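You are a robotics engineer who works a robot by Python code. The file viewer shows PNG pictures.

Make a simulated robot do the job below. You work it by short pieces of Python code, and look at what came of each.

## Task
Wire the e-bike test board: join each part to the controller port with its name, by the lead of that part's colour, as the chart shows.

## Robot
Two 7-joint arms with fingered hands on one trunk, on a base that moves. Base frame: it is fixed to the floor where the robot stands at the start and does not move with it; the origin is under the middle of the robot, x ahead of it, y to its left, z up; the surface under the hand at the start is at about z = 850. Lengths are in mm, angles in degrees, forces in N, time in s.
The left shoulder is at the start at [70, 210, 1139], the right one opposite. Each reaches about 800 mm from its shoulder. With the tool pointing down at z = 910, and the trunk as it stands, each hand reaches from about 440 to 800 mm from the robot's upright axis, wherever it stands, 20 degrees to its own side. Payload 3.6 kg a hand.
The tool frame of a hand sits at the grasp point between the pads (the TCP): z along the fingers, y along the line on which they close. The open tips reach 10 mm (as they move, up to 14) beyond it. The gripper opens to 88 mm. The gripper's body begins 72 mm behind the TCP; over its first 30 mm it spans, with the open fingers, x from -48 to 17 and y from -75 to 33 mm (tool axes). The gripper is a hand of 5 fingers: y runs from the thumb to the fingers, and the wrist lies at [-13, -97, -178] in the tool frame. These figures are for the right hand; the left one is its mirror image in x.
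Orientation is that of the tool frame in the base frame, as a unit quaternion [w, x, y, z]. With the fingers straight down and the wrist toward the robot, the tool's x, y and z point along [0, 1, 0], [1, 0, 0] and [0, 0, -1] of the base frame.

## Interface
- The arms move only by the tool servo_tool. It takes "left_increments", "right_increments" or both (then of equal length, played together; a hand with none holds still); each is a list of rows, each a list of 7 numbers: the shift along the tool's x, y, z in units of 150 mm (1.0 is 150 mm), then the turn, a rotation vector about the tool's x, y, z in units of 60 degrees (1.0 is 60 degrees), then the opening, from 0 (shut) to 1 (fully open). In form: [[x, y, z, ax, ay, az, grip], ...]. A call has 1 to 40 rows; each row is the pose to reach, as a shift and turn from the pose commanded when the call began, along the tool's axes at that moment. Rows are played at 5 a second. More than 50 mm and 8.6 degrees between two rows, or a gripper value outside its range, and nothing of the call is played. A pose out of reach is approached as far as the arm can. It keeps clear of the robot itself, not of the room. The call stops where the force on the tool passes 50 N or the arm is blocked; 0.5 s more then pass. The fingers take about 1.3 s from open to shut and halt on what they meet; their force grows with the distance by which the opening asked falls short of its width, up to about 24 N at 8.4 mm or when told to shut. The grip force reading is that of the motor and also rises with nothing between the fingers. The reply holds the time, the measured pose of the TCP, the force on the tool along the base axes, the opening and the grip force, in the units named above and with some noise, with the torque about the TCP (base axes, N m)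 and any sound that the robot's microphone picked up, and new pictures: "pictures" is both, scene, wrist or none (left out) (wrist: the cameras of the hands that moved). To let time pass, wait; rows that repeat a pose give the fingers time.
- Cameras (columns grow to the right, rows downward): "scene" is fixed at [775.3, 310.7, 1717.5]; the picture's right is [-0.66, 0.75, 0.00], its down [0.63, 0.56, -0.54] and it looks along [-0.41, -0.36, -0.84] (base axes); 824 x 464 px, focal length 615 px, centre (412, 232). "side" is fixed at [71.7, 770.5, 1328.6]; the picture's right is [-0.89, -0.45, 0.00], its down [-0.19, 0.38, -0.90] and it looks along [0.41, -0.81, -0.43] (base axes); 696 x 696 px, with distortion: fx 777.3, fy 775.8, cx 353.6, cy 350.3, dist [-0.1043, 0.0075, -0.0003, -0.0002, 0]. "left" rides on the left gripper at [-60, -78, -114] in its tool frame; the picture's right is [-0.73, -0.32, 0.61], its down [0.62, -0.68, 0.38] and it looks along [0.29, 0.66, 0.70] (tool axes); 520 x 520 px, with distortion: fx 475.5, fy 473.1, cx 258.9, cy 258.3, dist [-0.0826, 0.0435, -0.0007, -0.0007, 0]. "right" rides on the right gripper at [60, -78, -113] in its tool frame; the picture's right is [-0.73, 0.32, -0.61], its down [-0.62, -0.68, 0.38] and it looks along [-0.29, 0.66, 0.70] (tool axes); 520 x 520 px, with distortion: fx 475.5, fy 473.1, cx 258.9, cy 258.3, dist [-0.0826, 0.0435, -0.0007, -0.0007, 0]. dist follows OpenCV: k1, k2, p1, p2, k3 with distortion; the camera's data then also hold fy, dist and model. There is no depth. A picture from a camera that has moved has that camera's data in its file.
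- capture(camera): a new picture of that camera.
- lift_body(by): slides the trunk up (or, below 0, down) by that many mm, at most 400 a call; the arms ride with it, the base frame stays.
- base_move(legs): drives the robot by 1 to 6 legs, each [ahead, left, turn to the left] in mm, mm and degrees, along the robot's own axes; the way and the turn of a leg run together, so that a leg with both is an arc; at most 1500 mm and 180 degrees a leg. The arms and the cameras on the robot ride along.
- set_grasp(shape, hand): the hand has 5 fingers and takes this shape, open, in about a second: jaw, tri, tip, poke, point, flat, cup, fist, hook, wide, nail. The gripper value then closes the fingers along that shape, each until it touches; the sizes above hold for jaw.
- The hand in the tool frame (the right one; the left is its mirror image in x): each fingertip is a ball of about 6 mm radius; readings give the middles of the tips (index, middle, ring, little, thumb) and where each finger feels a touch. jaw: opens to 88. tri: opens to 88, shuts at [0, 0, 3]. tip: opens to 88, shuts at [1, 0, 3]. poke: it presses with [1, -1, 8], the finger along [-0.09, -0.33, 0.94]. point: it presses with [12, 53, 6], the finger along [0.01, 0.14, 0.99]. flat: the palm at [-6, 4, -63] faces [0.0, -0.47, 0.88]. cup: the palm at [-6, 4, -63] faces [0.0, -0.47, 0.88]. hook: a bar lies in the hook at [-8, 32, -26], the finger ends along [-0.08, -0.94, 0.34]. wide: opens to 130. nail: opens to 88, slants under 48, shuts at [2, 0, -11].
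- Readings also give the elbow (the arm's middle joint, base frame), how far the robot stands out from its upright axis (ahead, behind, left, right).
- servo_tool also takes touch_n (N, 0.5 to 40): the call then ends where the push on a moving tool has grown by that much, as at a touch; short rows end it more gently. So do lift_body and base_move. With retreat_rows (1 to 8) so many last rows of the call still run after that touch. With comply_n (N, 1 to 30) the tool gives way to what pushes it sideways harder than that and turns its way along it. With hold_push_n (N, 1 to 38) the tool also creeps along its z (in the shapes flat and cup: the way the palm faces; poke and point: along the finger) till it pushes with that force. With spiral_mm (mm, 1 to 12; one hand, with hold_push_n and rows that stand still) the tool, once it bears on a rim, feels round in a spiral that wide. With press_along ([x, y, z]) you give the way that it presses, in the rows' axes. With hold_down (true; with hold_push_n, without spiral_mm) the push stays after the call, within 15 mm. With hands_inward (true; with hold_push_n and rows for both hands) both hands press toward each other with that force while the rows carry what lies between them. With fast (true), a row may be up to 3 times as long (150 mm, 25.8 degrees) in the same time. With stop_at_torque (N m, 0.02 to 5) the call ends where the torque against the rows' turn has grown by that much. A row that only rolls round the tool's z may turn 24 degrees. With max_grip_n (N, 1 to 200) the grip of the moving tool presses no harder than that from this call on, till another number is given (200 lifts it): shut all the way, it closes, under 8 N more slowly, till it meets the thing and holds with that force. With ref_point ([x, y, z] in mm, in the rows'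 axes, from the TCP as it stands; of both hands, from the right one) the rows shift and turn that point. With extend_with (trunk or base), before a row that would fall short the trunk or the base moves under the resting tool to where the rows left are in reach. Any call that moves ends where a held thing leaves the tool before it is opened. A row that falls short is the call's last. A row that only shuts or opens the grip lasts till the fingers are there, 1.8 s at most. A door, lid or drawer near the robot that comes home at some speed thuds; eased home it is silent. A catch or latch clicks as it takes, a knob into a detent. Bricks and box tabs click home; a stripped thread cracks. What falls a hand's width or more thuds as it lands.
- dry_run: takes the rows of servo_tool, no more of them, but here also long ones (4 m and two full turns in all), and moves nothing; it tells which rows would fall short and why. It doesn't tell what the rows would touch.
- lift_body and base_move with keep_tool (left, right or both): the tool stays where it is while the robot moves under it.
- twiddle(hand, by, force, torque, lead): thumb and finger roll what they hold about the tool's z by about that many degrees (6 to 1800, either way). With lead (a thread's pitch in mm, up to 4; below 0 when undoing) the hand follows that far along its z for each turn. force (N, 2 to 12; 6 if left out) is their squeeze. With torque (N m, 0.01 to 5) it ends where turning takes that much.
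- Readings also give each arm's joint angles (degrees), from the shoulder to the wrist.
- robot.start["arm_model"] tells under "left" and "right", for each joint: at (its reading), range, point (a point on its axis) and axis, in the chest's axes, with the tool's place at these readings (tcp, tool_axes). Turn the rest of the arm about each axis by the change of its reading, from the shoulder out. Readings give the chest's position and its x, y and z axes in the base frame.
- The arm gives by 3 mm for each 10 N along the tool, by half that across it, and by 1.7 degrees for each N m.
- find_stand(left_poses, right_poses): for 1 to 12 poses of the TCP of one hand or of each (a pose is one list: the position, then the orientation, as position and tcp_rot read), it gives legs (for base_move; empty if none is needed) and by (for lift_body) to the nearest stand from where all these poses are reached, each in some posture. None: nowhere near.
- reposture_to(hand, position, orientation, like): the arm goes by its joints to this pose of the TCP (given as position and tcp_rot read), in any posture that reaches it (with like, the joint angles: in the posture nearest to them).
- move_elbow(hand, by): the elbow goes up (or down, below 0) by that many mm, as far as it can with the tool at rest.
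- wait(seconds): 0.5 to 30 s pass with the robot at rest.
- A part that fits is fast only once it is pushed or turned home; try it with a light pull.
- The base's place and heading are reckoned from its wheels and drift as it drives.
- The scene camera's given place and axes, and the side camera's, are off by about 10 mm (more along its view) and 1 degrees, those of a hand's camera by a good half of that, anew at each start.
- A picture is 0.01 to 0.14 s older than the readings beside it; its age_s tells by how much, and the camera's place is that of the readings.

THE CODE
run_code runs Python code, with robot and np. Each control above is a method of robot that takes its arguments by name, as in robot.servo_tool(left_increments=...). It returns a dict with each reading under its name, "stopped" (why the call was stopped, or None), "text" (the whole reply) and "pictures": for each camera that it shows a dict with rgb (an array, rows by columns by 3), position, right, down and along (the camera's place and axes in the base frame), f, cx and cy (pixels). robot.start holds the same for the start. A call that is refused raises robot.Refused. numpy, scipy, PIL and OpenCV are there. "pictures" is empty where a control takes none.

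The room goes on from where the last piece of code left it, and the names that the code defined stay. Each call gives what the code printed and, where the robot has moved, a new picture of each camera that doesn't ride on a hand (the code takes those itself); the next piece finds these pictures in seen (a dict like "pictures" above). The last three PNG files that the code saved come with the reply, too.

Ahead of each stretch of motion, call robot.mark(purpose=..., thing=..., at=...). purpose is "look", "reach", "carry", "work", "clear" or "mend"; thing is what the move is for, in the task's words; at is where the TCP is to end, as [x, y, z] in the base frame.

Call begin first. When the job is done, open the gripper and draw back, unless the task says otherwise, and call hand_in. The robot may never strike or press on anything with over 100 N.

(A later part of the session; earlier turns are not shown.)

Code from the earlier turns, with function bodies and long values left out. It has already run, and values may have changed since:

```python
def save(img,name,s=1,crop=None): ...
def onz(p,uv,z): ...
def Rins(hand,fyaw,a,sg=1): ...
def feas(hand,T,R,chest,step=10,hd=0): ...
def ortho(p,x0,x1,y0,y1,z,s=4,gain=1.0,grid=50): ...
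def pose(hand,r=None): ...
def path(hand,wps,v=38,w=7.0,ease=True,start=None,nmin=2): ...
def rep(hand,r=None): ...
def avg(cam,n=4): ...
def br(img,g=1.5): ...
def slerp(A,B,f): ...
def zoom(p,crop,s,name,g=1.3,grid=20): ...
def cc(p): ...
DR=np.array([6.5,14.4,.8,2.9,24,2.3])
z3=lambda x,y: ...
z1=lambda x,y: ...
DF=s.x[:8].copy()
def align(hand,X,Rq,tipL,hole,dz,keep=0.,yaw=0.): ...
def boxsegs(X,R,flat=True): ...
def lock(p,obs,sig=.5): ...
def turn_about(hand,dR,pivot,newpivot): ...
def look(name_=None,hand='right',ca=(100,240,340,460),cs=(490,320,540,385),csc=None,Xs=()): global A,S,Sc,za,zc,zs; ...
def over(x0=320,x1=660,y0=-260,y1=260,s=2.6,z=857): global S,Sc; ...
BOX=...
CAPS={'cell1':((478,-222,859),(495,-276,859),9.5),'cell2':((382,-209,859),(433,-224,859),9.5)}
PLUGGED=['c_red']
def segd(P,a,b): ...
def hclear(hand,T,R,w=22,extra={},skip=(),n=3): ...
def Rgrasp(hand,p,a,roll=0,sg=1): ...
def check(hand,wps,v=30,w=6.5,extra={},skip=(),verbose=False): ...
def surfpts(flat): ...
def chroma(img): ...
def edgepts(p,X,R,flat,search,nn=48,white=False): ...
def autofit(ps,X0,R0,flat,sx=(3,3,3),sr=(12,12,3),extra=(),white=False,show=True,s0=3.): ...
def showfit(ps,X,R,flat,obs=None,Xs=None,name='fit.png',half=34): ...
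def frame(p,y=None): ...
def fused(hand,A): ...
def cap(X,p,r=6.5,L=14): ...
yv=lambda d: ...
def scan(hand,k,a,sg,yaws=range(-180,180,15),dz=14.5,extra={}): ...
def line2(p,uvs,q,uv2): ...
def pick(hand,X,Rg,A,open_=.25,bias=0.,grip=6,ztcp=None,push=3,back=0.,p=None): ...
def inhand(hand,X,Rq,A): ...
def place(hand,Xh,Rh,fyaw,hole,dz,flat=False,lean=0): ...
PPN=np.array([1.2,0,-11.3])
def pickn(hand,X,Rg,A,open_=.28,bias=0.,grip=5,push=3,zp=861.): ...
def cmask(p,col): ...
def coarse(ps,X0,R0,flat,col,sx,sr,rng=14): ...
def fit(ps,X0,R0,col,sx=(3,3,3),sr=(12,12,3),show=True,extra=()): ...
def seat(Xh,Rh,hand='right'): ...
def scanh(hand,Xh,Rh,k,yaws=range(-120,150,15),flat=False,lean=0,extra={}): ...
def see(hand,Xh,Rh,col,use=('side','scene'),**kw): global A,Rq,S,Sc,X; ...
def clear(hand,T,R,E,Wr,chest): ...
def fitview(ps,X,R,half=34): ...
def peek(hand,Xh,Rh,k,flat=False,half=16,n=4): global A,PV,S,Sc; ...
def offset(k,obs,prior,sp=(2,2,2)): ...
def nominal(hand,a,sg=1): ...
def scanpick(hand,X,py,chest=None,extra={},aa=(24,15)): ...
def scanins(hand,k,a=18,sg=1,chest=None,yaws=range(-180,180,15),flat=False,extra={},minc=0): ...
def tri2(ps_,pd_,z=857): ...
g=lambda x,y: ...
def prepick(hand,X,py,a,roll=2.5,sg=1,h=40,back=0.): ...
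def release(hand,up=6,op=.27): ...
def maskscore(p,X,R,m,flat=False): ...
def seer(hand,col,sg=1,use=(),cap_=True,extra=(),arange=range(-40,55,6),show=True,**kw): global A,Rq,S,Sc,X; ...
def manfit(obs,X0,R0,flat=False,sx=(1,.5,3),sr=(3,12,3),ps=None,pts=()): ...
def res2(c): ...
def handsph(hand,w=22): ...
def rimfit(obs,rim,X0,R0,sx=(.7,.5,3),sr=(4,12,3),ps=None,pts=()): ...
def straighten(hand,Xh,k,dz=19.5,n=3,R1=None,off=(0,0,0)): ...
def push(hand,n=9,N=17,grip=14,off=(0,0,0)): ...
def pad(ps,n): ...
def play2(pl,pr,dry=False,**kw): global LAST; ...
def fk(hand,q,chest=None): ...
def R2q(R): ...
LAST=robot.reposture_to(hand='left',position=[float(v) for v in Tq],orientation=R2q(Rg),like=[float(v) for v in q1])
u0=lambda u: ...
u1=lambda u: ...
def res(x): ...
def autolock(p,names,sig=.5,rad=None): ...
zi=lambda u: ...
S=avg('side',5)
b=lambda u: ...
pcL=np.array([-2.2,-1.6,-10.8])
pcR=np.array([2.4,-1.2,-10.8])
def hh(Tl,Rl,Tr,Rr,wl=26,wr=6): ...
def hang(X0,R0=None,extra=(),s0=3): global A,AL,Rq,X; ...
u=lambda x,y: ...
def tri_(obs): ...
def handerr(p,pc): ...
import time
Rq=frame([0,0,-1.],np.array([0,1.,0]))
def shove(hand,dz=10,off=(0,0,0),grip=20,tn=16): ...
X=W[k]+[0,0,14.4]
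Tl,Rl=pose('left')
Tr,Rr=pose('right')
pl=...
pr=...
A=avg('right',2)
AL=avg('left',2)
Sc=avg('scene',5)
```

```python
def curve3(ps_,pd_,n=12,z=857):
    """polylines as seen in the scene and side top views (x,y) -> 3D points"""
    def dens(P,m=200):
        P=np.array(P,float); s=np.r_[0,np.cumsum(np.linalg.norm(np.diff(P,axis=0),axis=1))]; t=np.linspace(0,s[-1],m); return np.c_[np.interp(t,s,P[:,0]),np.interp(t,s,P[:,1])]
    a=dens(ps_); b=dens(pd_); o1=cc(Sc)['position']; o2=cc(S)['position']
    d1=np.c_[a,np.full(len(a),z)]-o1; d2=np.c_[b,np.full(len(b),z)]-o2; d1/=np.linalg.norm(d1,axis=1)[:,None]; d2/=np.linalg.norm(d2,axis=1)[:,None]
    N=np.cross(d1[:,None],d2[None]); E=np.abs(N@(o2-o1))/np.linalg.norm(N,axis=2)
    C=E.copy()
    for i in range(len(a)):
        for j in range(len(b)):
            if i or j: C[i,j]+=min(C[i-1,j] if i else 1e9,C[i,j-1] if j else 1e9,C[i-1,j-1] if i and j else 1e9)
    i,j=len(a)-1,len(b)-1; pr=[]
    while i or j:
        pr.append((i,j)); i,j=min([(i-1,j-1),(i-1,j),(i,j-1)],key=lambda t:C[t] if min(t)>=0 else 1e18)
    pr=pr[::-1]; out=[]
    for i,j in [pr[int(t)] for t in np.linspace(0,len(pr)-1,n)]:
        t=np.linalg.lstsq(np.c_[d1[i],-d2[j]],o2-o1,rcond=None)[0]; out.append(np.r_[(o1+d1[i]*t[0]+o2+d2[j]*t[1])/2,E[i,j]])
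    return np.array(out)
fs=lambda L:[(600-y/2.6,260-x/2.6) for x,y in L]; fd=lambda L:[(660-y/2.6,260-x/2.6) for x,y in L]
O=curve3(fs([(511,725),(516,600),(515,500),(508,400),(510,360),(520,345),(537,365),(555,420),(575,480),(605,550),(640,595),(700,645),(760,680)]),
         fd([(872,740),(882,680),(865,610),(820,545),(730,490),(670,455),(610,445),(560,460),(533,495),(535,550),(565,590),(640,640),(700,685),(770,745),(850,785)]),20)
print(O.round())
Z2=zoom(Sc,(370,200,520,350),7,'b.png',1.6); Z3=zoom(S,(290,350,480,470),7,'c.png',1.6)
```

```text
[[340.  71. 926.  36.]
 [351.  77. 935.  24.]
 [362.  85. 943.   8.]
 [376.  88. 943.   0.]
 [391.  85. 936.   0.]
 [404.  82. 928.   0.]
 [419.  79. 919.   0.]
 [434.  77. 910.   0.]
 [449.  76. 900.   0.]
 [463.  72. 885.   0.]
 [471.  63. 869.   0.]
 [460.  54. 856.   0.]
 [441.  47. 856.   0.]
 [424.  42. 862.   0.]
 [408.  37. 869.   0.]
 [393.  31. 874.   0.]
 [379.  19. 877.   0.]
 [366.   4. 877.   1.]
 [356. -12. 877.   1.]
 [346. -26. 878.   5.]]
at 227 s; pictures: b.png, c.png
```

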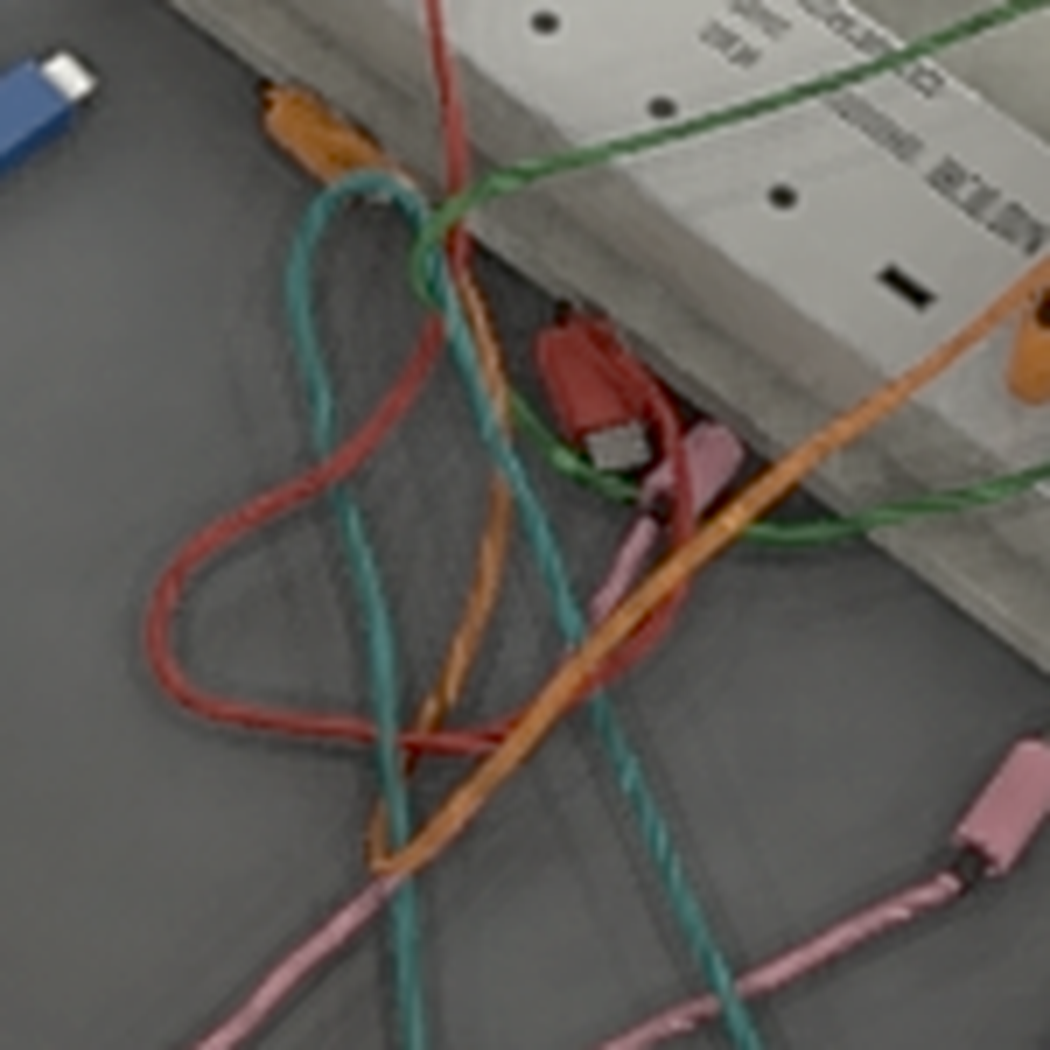

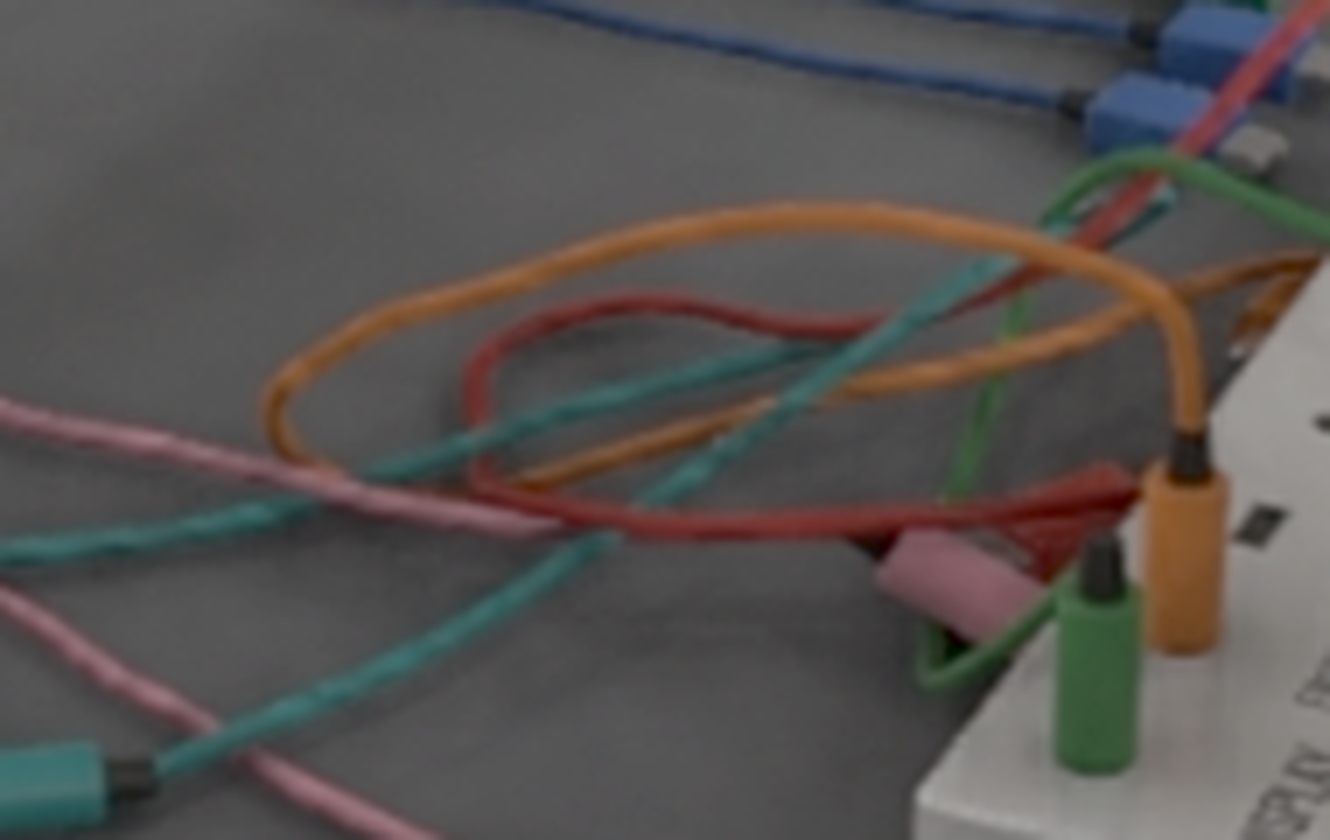

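```python
ch=LAST['chest position']
Rh_=Rgrasp('left',yv(170),0,0,1)          # fingers down, pinch across the strand, curled fingers toward +x
Ph=np.array([415,80,921.])                # strand
for tl in(0,-10,10):
    R_=Rgrasp('left',yv(170),tl,0,1); print(tl,[int(feas('left',np.array(P)-R_@pcL,R_,ch,8)[0]) for P in([415,80,910],[415,100,1050],[410,150,1170],[340,260,1050],[320,340,930])])
for roll in(-20,-35,20,35):
    R_=Rgrasp('left',yv(170),0,roll,1); print('roll',roll,R_[:,2].round(2),[int(feas('left',np.array(P)-R_@pcL,R_,ch,8)[0]) for P in([415,80,910],[415,100,1050],[410,150,1170],[340,260,1050],[320,340,930])])
for hd in(30,45,60,75,90):
    R_=Rins('right',hd,22,1); T_=np.array([410,150,935])-R_@pcR; print(hd,int(feas('right',T_,R_,ch,8)[0]),hclear('right',T_,R_,26,{},(),2))
scanins('right','p_orange',30,1,yaws=range(0,120,10),minc=-4)
```

```text
0 [41, 38, 27, 27, 32]
-10 [49, 32, 23, 24, 40]
10 [35, 30, 23, 24, 28]
roll -20 [ 0.06  0.34 -0.94] [35, 28, 22, 20, 35]
roll -35 [ 0.1   0.56 -0.82] [24, 21, 17, 16, 27]
roll 20 [-0.06 -0.34 -0.94] [37, 38, 29, 23, 17]
roll 35 [-0.1  -0.56 -0.82] [21, 31, 25, 14, -4]
30 37 [(21.7, 'ctl'), (43.5, 'cord_c_orange')]
45 37 [(50.7, 'in_c_green'), (50.8, 'cord_c_green')]
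60 33 [(58.6, 'mat'), (58.8, 'in_c_green')]
75 24 [(58.6, 'mat'), (63.4, 'in_c_green')]
90 -99 [(58.6, 'mat'), (66.3, 'in_c_green')]
right p_orange sg 1 a 30 0:m2 c9 fb | 10:m8 c8 fb | 20:m14 c7 fb | 30:m18 c6 fb | 40:m19 c5 fb | 50:m20 c4 p_green | 60:m19 c4 p_green | 70:m17 c4 fb
at 227 s; pictures: none, as the robot has not moved
```

```python
import inspect
S=avg('side',6);Sc=avg('scene',6)
save(br(Sc['rgb'],1.4),'a.png',2)
save(br(S['rgb'],1.4),'b.png',2)
save(ortho(cc(Sc),140,600,-360,360,857,2.2,1.6),'c.png')
rep('left');rep('right')
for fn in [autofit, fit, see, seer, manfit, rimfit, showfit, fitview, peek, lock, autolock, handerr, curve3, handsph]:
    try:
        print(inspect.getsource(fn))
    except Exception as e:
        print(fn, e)
print(BOX,CAPS,PPN,DF,DR)
```

```text
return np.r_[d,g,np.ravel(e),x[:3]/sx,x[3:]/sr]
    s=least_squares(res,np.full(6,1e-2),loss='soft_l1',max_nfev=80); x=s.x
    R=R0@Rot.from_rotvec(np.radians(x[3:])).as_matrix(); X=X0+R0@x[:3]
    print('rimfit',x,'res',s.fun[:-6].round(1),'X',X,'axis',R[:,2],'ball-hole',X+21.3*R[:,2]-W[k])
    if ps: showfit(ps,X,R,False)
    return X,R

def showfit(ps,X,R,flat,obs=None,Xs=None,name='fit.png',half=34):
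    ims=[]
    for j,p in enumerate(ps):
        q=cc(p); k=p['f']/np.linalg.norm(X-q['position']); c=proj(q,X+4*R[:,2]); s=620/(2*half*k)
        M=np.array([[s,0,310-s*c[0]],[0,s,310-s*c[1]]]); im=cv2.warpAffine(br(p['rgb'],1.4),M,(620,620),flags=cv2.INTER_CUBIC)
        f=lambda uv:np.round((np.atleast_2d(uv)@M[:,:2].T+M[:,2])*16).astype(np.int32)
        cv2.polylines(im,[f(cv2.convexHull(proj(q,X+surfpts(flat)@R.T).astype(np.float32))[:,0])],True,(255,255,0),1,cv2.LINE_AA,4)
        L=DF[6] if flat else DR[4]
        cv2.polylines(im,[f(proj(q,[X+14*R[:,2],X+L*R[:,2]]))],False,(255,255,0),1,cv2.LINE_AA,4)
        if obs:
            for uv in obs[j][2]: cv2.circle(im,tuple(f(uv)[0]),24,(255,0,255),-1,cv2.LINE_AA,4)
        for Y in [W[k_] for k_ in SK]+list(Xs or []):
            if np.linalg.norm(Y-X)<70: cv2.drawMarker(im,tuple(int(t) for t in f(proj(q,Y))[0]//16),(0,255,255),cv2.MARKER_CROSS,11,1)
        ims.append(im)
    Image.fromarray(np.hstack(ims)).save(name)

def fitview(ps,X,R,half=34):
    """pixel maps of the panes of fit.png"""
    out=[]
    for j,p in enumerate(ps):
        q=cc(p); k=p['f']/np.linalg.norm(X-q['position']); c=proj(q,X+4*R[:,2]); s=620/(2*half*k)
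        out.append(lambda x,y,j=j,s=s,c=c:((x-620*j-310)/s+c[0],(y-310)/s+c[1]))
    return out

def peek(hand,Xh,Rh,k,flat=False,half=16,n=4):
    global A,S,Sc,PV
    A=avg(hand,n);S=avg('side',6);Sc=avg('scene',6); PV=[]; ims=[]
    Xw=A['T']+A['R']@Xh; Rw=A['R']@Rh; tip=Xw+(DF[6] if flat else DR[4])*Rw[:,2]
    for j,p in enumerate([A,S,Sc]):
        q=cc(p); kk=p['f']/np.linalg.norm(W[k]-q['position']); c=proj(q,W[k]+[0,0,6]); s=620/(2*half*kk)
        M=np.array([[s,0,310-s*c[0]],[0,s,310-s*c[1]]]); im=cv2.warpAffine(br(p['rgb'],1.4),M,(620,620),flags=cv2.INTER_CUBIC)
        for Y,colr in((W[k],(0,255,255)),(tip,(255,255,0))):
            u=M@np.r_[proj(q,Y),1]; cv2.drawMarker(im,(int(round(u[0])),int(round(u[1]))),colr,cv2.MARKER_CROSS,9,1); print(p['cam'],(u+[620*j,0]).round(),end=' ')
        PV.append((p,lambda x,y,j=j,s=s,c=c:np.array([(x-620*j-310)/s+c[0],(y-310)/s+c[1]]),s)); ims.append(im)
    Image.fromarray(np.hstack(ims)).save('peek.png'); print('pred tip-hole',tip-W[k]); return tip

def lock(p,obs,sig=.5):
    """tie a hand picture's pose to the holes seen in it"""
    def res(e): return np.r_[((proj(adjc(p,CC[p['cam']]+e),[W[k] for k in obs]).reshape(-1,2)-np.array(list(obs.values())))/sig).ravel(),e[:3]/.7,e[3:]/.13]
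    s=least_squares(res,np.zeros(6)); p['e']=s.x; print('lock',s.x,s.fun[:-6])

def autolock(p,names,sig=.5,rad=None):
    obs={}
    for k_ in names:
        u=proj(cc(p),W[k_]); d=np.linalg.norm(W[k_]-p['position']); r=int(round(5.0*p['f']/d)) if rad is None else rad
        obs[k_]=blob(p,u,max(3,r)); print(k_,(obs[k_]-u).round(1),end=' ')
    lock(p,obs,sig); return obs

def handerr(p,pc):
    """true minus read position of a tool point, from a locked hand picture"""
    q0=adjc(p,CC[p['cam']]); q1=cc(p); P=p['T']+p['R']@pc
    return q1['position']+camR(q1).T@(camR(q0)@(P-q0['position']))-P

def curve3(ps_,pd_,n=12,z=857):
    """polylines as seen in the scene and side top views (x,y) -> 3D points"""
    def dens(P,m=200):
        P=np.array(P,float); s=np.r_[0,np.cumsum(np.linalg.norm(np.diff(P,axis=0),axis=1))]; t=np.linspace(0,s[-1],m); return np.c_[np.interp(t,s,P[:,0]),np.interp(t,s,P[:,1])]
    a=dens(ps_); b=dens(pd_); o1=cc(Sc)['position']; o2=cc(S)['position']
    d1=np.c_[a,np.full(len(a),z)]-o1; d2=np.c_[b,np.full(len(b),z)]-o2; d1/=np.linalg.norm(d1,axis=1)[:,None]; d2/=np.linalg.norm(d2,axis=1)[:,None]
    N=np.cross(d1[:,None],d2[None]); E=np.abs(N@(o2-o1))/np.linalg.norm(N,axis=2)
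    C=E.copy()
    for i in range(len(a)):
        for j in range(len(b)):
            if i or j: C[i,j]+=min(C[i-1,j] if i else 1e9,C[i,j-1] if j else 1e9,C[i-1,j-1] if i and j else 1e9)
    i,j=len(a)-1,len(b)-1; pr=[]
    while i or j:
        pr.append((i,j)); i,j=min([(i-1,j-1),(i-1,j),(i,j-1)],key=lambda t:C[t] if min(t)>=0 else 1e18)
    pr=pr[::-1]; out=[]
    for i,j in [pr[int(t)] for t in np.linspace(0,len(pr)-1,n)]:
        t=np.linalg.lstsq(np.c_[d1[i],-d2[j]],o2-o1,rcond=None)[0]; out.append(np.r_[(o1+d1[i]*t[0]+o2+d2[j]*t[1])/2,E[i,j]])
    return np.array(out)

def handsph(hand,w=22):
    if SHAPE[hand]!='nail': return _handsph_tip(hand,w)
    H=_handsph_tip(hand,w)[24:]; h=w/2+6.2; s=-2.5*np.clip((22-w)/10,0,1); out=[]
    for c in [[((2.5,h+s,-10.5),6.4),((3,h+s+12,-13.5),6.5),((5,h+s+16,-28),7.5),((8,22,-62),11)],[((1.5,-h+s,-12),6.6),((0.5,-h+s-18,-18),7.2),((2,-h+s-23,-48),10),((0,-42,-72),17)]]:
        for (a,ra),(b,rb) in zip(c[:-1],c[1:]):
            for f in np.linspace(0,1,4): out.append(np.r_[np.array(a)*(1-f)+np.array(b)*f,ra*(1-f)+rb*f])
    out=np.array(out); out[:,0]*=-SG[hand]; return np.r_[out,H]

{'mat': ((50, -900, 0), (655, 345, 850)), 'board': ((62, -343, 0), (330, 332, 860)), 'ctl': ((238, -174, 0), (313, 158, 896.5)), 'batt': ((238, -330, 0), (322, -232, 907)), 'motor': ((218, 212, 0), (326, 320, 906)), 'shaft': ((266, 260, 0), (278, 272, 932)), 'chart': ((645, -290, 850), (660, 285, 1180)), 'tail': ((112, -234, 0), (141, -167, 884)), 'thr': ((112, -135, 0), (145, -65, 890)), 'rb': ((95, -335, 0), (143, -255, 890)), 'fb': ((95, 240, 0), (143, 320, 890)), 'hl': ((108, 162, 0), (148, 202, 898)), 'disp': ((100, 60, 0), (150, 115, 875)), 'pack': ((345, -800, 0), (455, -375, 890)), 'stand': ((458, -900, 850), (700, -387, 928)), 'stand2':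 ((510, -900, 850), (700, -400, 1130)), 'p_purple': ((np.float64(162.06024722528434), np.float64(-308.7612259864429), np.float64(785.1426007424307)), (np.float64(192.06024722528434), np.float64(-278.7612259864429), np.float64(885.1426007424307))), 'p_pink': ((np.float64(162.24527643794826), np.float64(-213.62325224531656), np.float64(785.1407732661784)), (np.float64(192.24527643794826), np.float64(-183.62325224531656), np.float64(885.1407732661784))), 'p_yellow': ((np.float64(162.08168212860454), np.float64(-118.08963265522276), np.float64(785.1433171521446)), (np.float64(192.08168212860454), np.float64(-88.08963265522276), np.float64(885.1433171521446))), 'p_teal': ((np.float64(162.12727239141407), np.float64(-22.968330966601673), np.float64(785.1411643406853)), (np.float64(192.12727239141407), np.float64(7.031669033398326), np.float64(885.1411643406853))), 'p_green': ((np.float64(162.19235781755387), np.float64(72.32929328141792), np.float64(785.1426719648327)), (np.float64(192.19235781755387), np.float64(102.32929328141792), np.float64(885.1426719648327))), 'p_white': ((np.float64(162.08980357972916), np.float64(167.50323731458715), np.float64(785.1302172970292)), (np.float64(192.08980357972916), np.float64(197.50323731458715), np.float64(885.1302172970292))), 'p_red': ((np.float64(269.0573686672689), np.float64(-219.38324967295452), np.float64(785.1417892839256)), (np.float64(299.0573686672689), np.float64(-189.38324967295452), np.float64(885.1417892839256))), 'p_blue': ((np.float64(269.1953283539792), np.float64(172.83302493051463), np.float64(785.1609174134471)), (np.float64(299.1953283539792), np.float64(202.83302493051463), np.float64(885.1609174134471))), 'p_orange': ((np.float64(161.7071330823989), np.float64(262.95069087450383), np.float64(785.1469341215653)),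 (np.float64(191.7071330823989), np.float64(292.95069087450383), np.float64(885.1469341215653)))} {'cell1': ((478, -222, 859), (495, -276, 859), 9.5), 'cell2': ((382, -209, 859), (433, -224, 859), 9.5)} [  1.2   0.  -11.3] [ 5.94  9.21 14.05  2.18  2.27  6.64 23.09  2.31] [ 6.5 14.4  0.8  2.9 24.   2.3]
at 227 s; pictures: a.png, b.png, c.png
```

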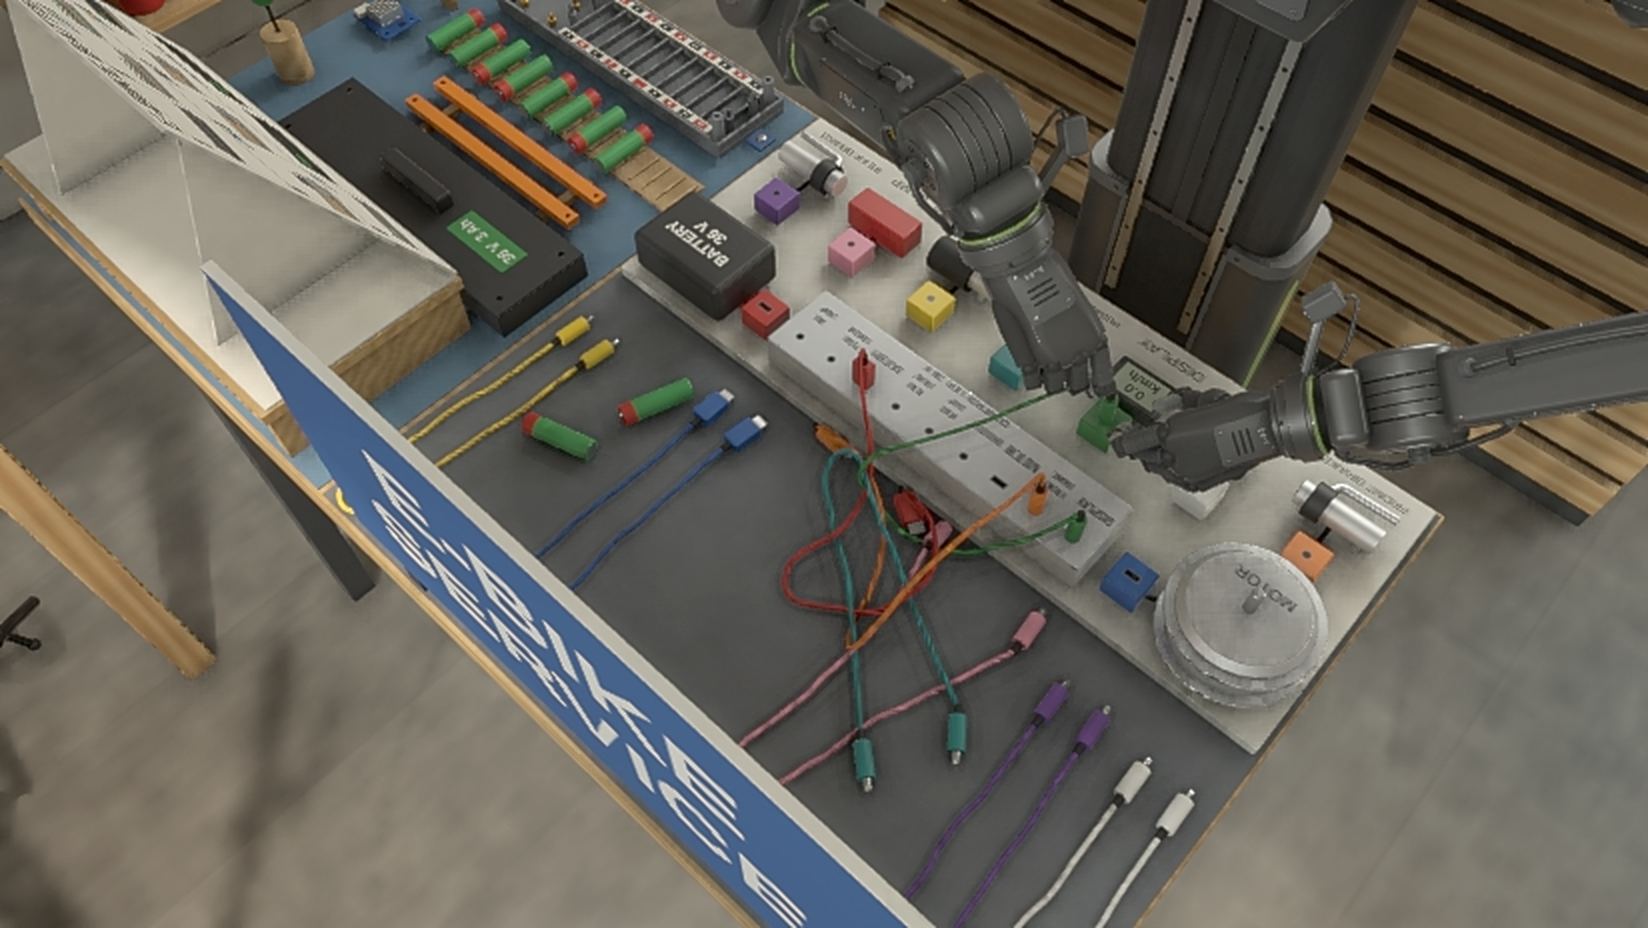

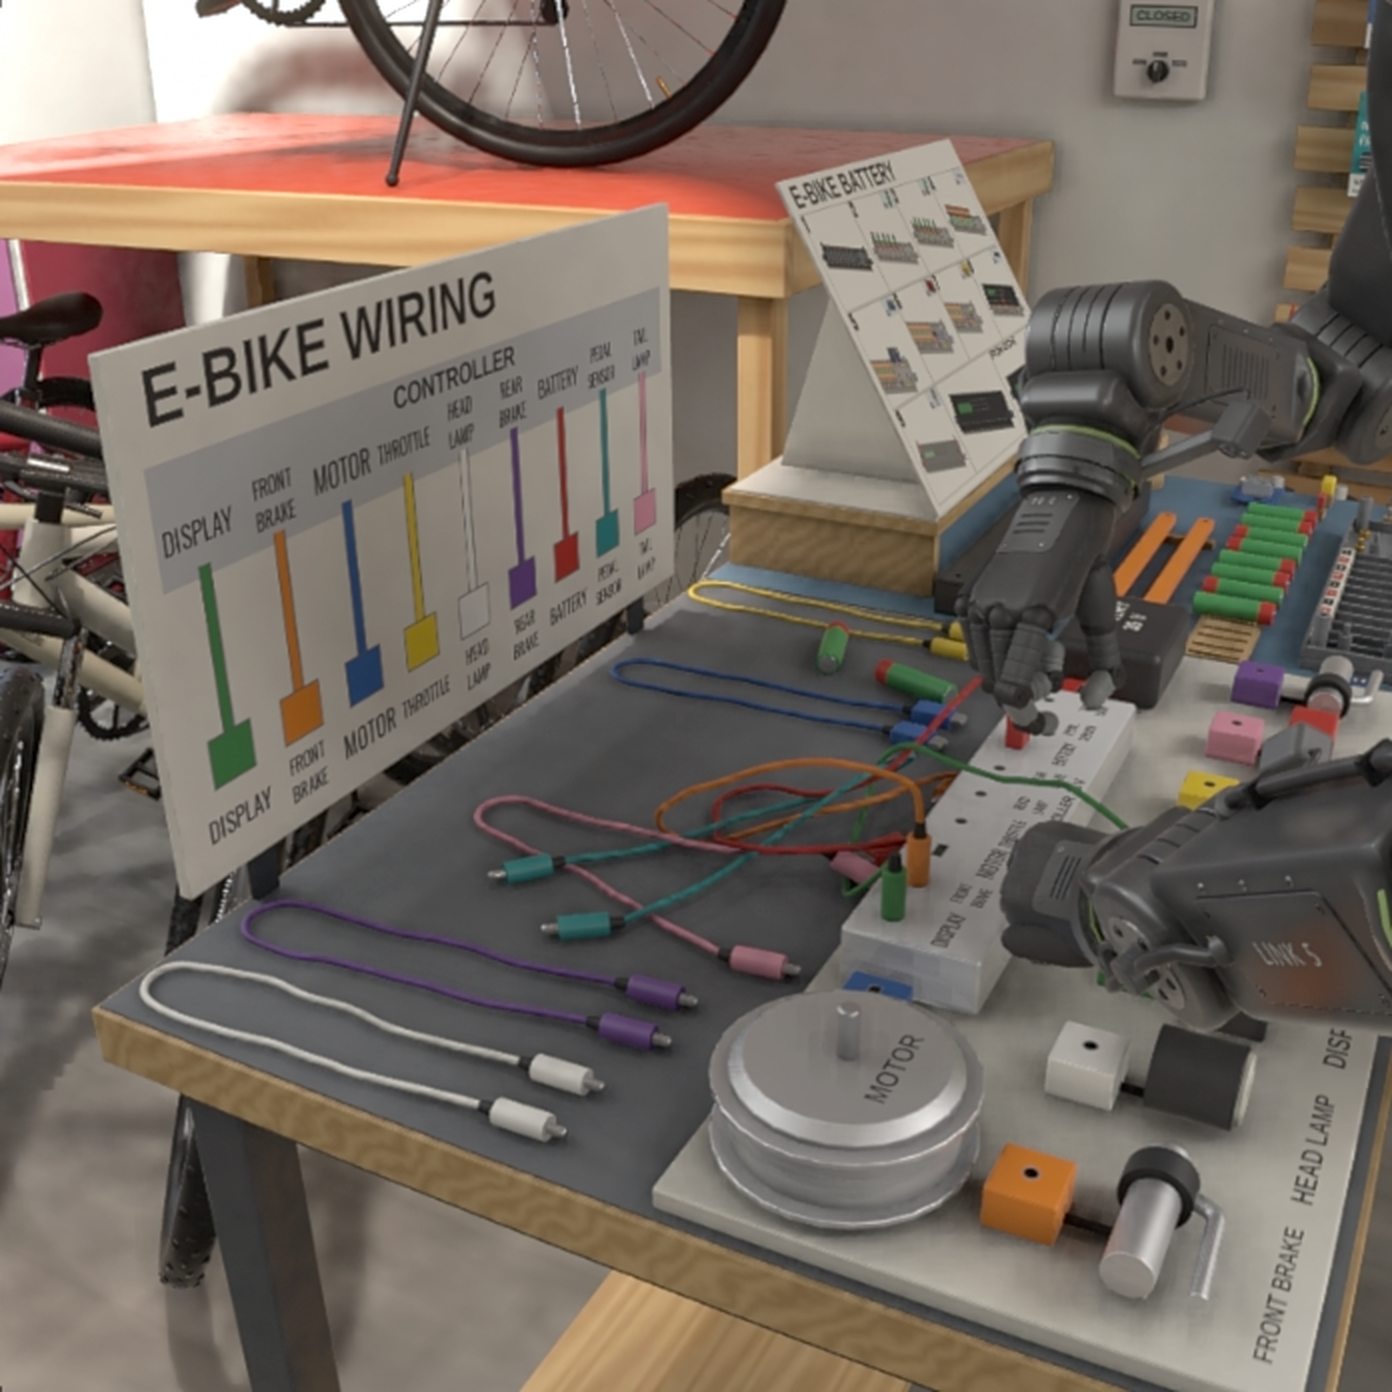

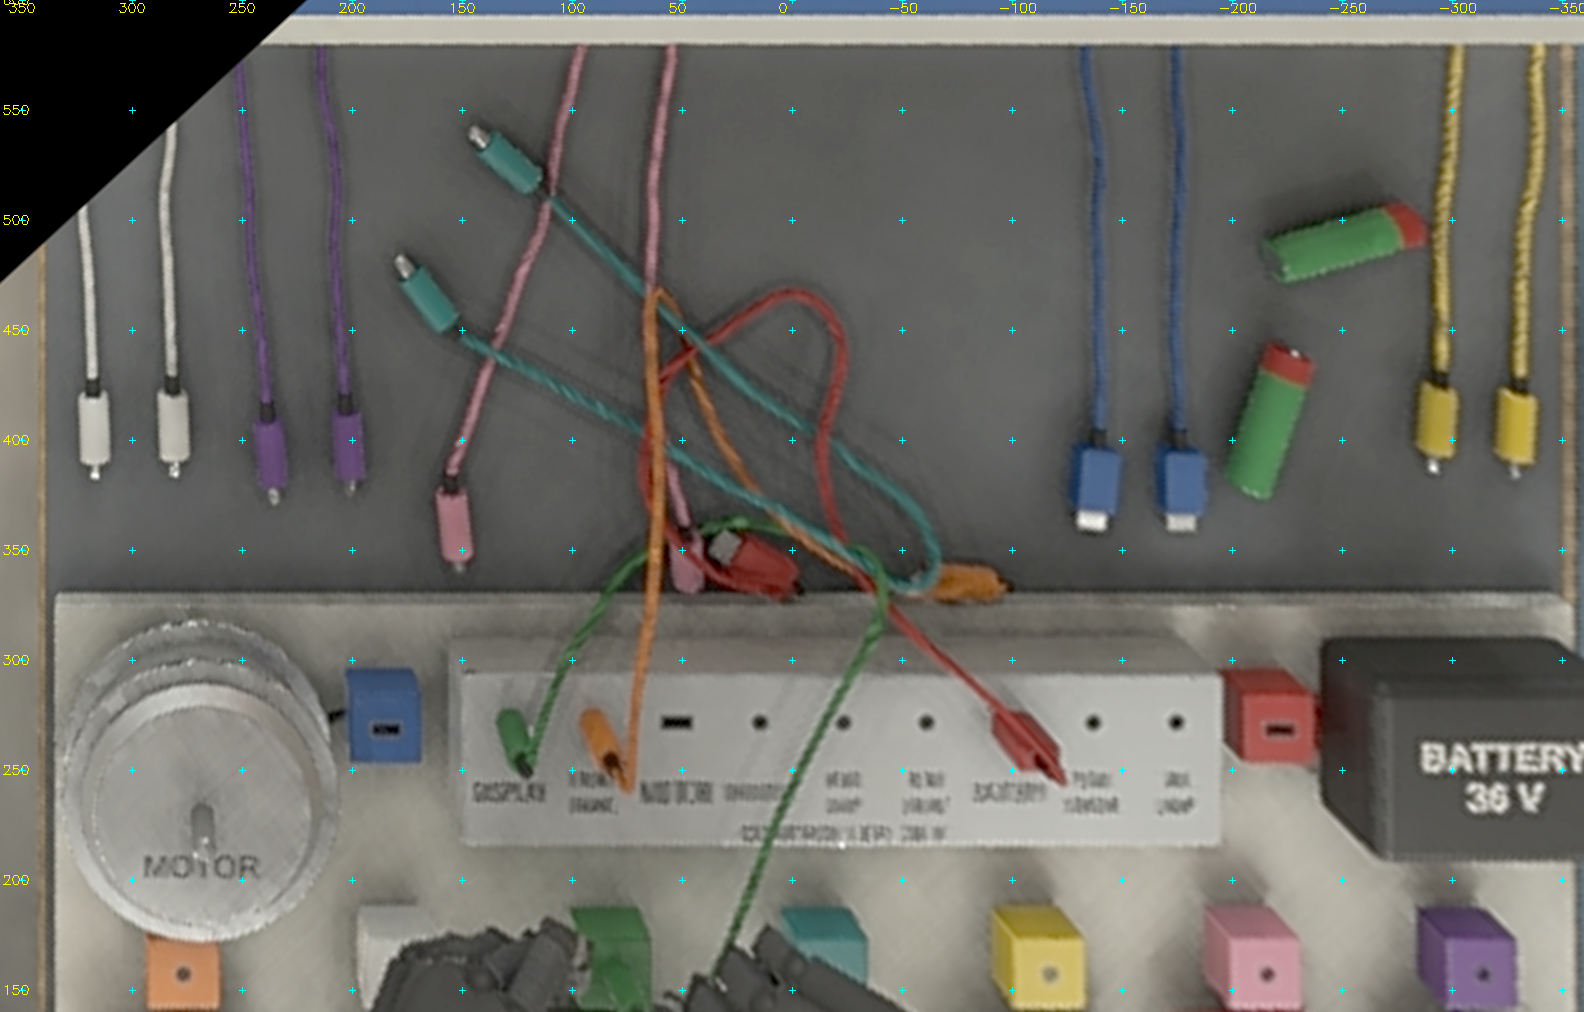

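```python
rep('left');rep('right')
print(LAST['left_fingertips'],LAST['right_fingertips'])
zs=zoom(Sc,(370,190,530,350),8,'a.png',1.5)
zd=zoom(S,(300,330,520,470),7,'b.png',1.5)
```

```text
t 227.2 left pos [186.1, 112.4, 918.1] F [0.6, -0.9, 0.8] M [-0.02, -0.03, 0.01] w 27.4 gf 0.1 q [-30.2, 57.6, -42.5, 117.2, 46.2, 1.5, 29.5] chest 1381.8 stopped None
   > left joints allow a turn about the tool's z of: [280.0, -70.0]
   > right joints allow a turn about the tool's z of: [20.0, -210.0]
t 227.2 right pos [230.4, 65.4, 986.8] F [0.1, 0.4, -0.8] M [0.0, 0.01, 0.01] w 26.2 gf 0.0 q [12.7, 23.3, -63.5, 123.6, 34.7, -70.9, 6.0] chest 1381.8 stopped None
   > left joints allow a turn about the tool's z of: [280.0, -70.0]
   > right joints allow a turn about the tool's z of: [20.0, -210.0]
[[-0.9, 19.6, -10.5], [7.5, -3.0, -39.5], [20.8, -6.2, -47.4], [30.5, -7.0, -53.3], [-2.1, -20.2, -10.8]] [[2.2, 19.1, -9.9], [-7.7, -2.8, -39.9], [-20.7, -5.5, -46.5], [-30.1, -6.7, -52.3], [1.8, -20.1, -11.2]]
at 227 s; pictures: a.png, b.png
```

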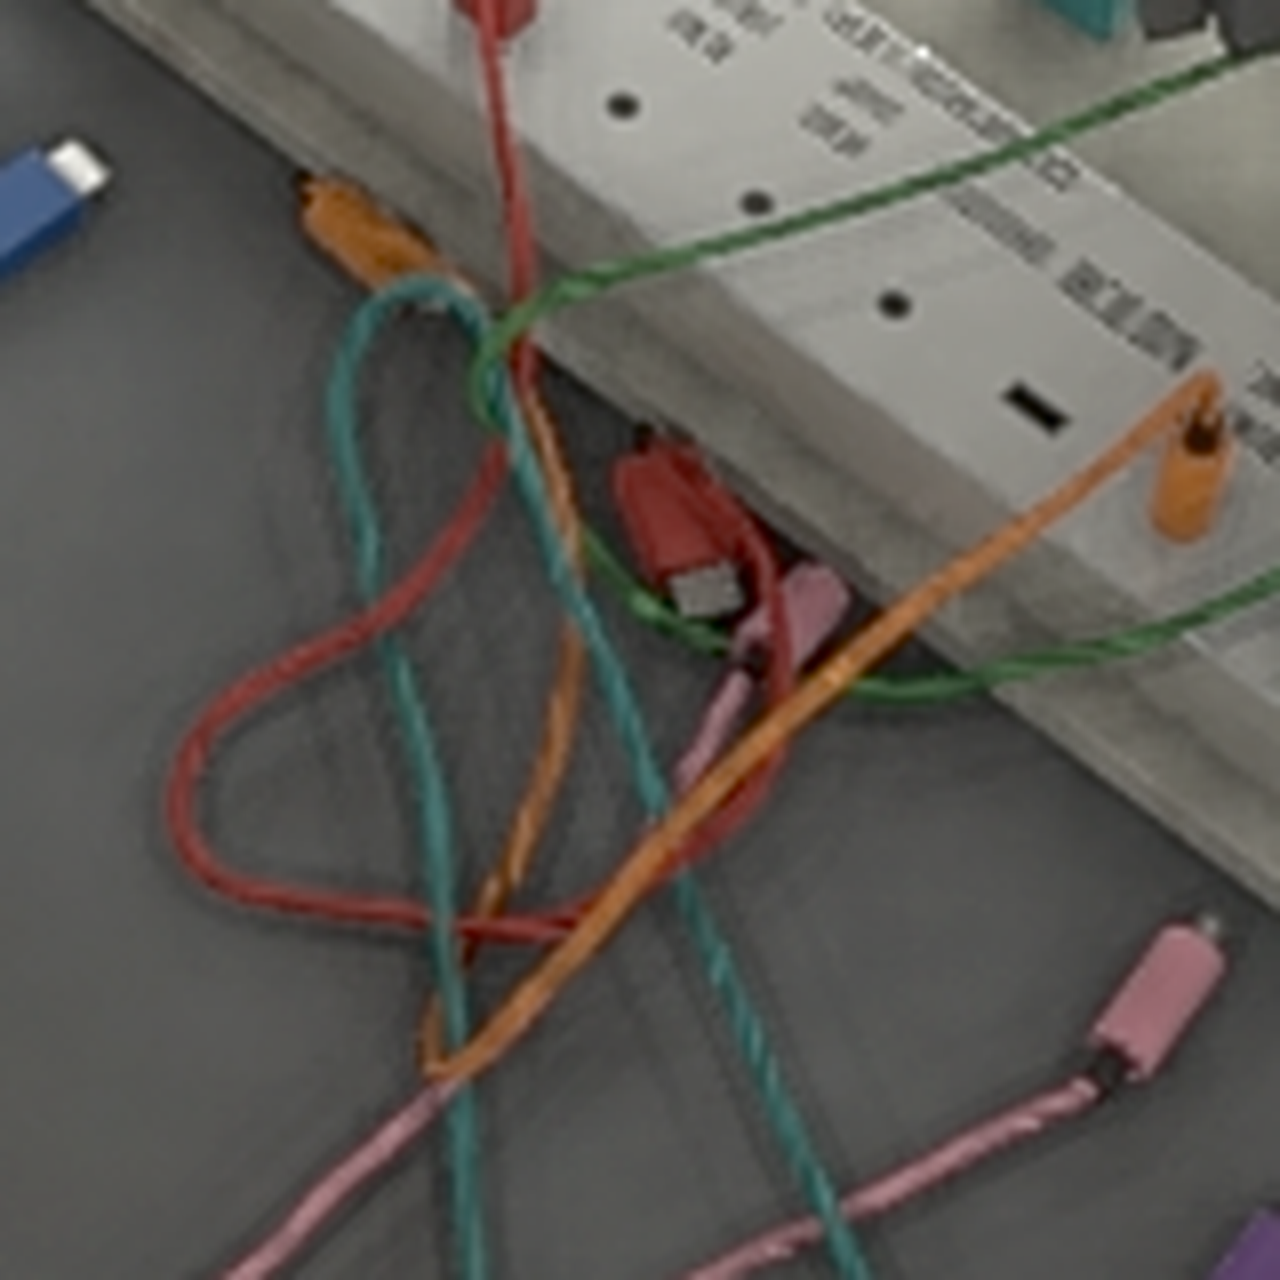

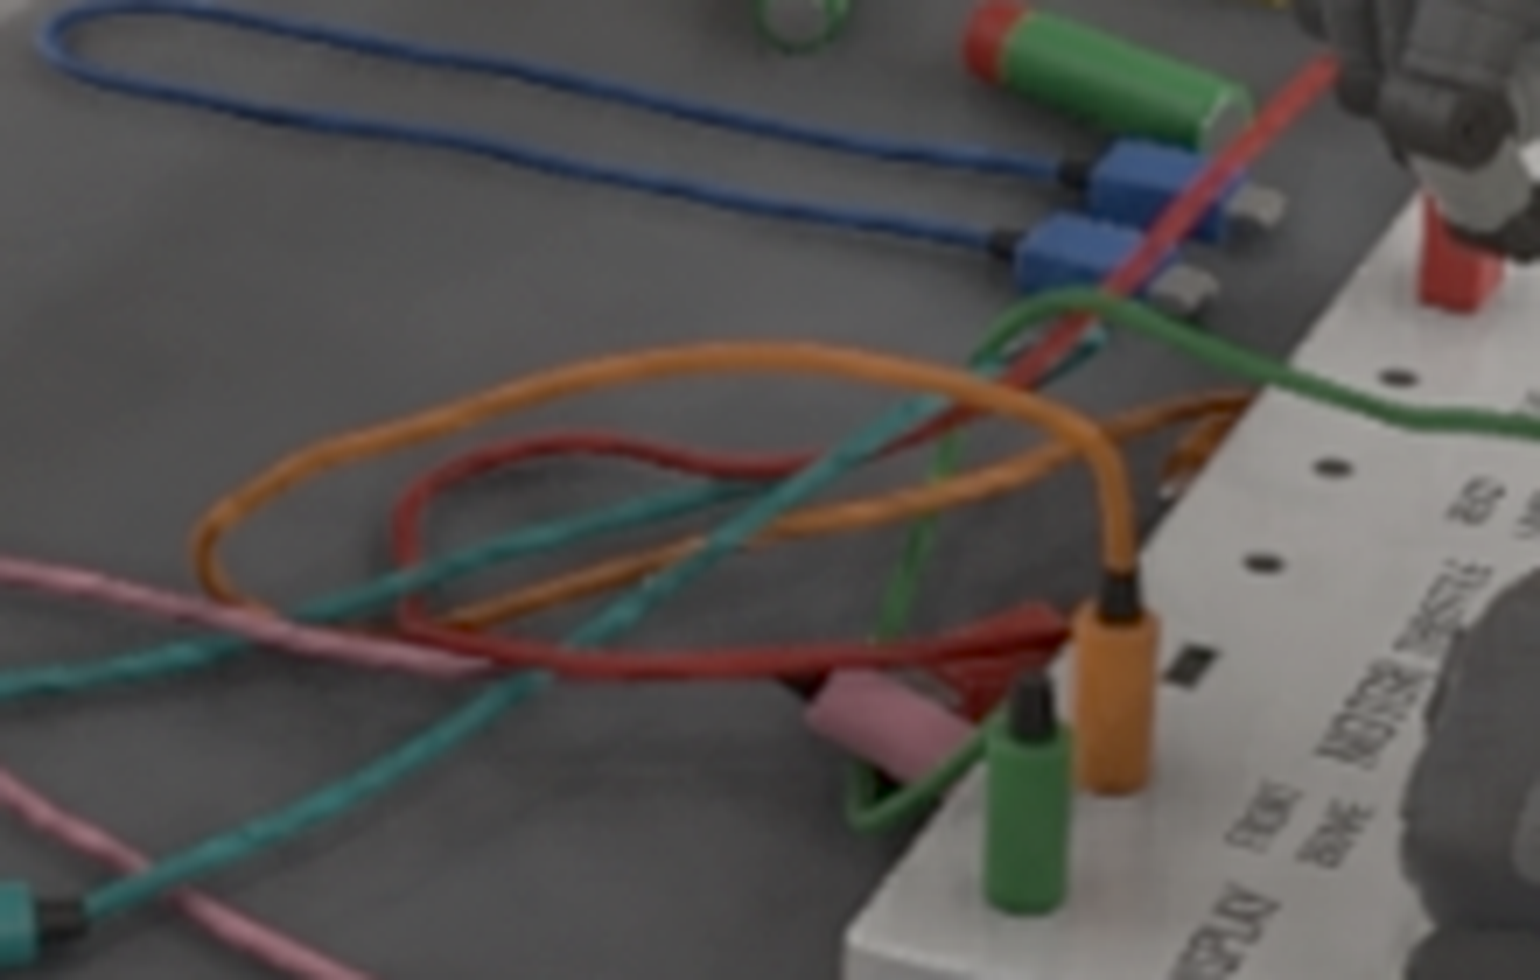

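```python
import time
ps_=[onz(cc(Sc),zs(*u),857)[:2] for u in [(1205,385),(1020,530),(840,675),(660,845),(560,965),(490,1040),(440,1070)]]
pd_=[onz(cc(S),zd(*u),857)[:2] for u in [(1100,450),(960,385),(760,352),(560,385),(400,435),(280,480),(205,550)]]
C=curve3(ps_,pd_,14); print(C.round(1))
Rl=Rgrasp('left',yv(172),0,0,1); ch=LAST['chest position']
T0,R0=pose('left'); Tr0,Rr0=pose('right')
for P in [(445,77,878),(500,50,930),(555,30,990),(540,60,1080),(480,120,1150),(410,150,1180),(340,260,1050)]:
    print(P,int(feas('left',np.array(P,float),Rl,ch,12)[0]),hclear('left',np.array(P,float),Rl,20,n=2))
for P in [(320,-30,1050),(400,140,985),(300,220,990),(177,278,945),(177,278,900)]:
    for y,a in((50,25),(60,25),(40,25)):
        R=Rins('right',y,a,1); print(P,y,int(feas('right',np.array(P,float),R,ch,12)[0]),hclear('right',np.array(P,float),R,20,skip=('p_orange',),n=2))
```

```text
[[300.4 100.2 951.5   0.9]
 [310.8 100.4 954.7   0. ]
 [322.4 100.  957.2   0.2]
 [337.5  97.1 954.5   0.2]
 [352.3  94.6 952.3   0.1]
 [366.4  91.3 946.7   0. ]
 [380.1  87.5 939.6   0.1]
 [393.2  84.4 933.    0. ]
 [406.9  81.4 924.7   0. ]
 [420.9  78.4 915.9   0.2]
 [434.3  76.7 907.4   0.4]
 [448.6  75.5 898.    0.2]
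 [460.1  72.5 885.7   0. ]
 [471.8  65.5 872.2   1.5]]
(445, 77, 878) 40 [(32.1, 'mat'), (106.2, 'board')]
(500, 50, 930) 38 [(75.6, 'chart'), (84.1, 'mat')]
(555, 30, 990) 18 [(20.6, 'chart'), (144.1, 'mat')]
(540, 60, 1080) 29 [(47.7, 'chart'), (234.1, 'mat')]
(480, 120, 1150) 25 [(120.9, 'chart'), (274.7, 'cord_c_orange')]
(410, 150, 1180) 26 [(193.3, 'chart'), (263.2, 'cord_c_green')]
(340, 260, 1050) 27 [(135.1, 'shaft'), (148.4, 'motor')]
(320, -30, 1050) 50 20 [(110.7, 'cord_c_red'), (118.8, 'in_c_red')]
(320, -30, 1050) 60 25 [(111.8, 'cord_c_red'), (119.6, 'in_c_red')]
(320, -30, 1050) 40 15 [(109.7, 'cord_c_red'), (117.9, 'in_c_red')]
(400, 140, 985) 50 45 [(66.7, 'cord_c_orange'), (69.3, 'cord_c_green')]
(400, 140, 985) 60 43 [(70.4, 'cord_c_orange'), (71.6, 'cord_c_green')]
(400, 140, 985) 40 45 [(64.5, 'cord_c_red'), (65.5, 'cord_c_green')]
(300, 220, 990) 50 35 [(48.4, 'cord_c_orange'), (55.9, 'in_c_orange')]
(300, 220, 990) 60 35 [(48.2, 'cord_c_orange'), (55.8, 'in_c_orange')]
(300, 220, 990) 40 34 [(57.4, 'cord_c_orange'), (58.4, 'cord_c_green')]
(177, 278, 945) 50 25 [(11.8, 'cord_p_green'), (16.7, 'in_p_green')]
(177, 278, 945) 60 25 [(1.3, 'cord_p_green'), (9.7, 'in_p_green')]
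(177, 278, 945) 40 23 [(42.6, 'cord_p_green'), (43.4, 'in_p_green')]
(177, 278, 900) 50 22 [(0.8, 'p_green'), (6.5, 'in_p_green')]
(177, 278, 900) 60 22 [(-5.4, 'in_p_green'), (-1.8, 'p_green')]
(177, 278, 900) 40 21 [(7.7, 'fb'), (8.2, 'disp')]
at 227 s; pictures: none, as the robot has not moved
```

```python
Rl=Rgrasp('left',yv(172),0,0,1); Rw=Rins('right',42,27,1)
T0,R0=pose('left'); Tr0,Rr0=pose('right')
wl=[(T0+[0,22,45],R0,.3),((290,160,1015),slerp(R0,Rl,.55),.3),((425,88,985),Rl,.3),((444,76,935),Rl,.3)]
wr=[(Tr0+[15,-35,40],Rr0,.3),((330,-70,1060),Rw,.3)]
check('left',wl,36,7); check('right',wr,20,6.5)
pl=path('left',wl,36,7); pr=path('right',wr,20,6.5); n=max(len(pl),len(pr)); print(len(pl),len(pr))
print([hh(a[0],a[1],b[0],b[1],26,26) for a,b in zip(pad(pl,n),pad(pr,n))])
play2(pl,pr,dry=True)
```

```text
margin [23, 18, 17, 17, 17, 17, 17, 18, 19, 21, 25, 29, 34, 39, 40, 39, 40, 40]
clear [((30.2, 'ctl'), 0), ((51.0, 'motor'), 1), ((54.7, 'cord_c_green'), 4), ((57.0, 'cord_c_green'), 3)]
18 every row is in reach
margin [19, 16, 14, 12, 10, 9, 8, 7, 6, 6, 6, 6, 6, 7, 8, 10, 11, 13, 15, 16]
clear [((70.5, 'cord_c_orange'), 0), ((84.0, 'cord_c_orange'), 1), ((96.4, 'cord_c_orange'), 2), ((103.0, 'cord_c_red'), 11)]
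20 every row is in reach
18 20
[np.float64(52.9), np.float64(63.3), np.float64(73.0), np.float64(78.1), np.float64(80.8), np.float64(84.9), np.float64(90.5), np.float64(97.5), np.float64(104.7), np.float64(108.3), np.float64(110.1), np.float64(114.4), np.float64(119.9), np.float64(124.8), np.float64(132.9), np.float64(146.3), np.float64(156.9), np.float64(163.8), np.float64(165.1), np.float64(165.7)]
20 ['every row is in reach', 'left fingertips at the last pose, as now bent (base frame): [[440.0, 57.0, 947.0], [451.0, 79.0, 976.0], [465.0, 80.0, 983.0], [476.0, 80.0, 988.0], [445.0, 97.0, 947.0]]', 'right fingertips at the last pose, as now bent (base frame): [[310.0, -61.0, 1063.0], [308.0, -93.0, 1085.0], [310.0, -95.0, 1100.0], [310.0, -96.0, 1110.0], [335.0, -91.0, 1063.0]]']
at 227 s; pictures: scene, side
```

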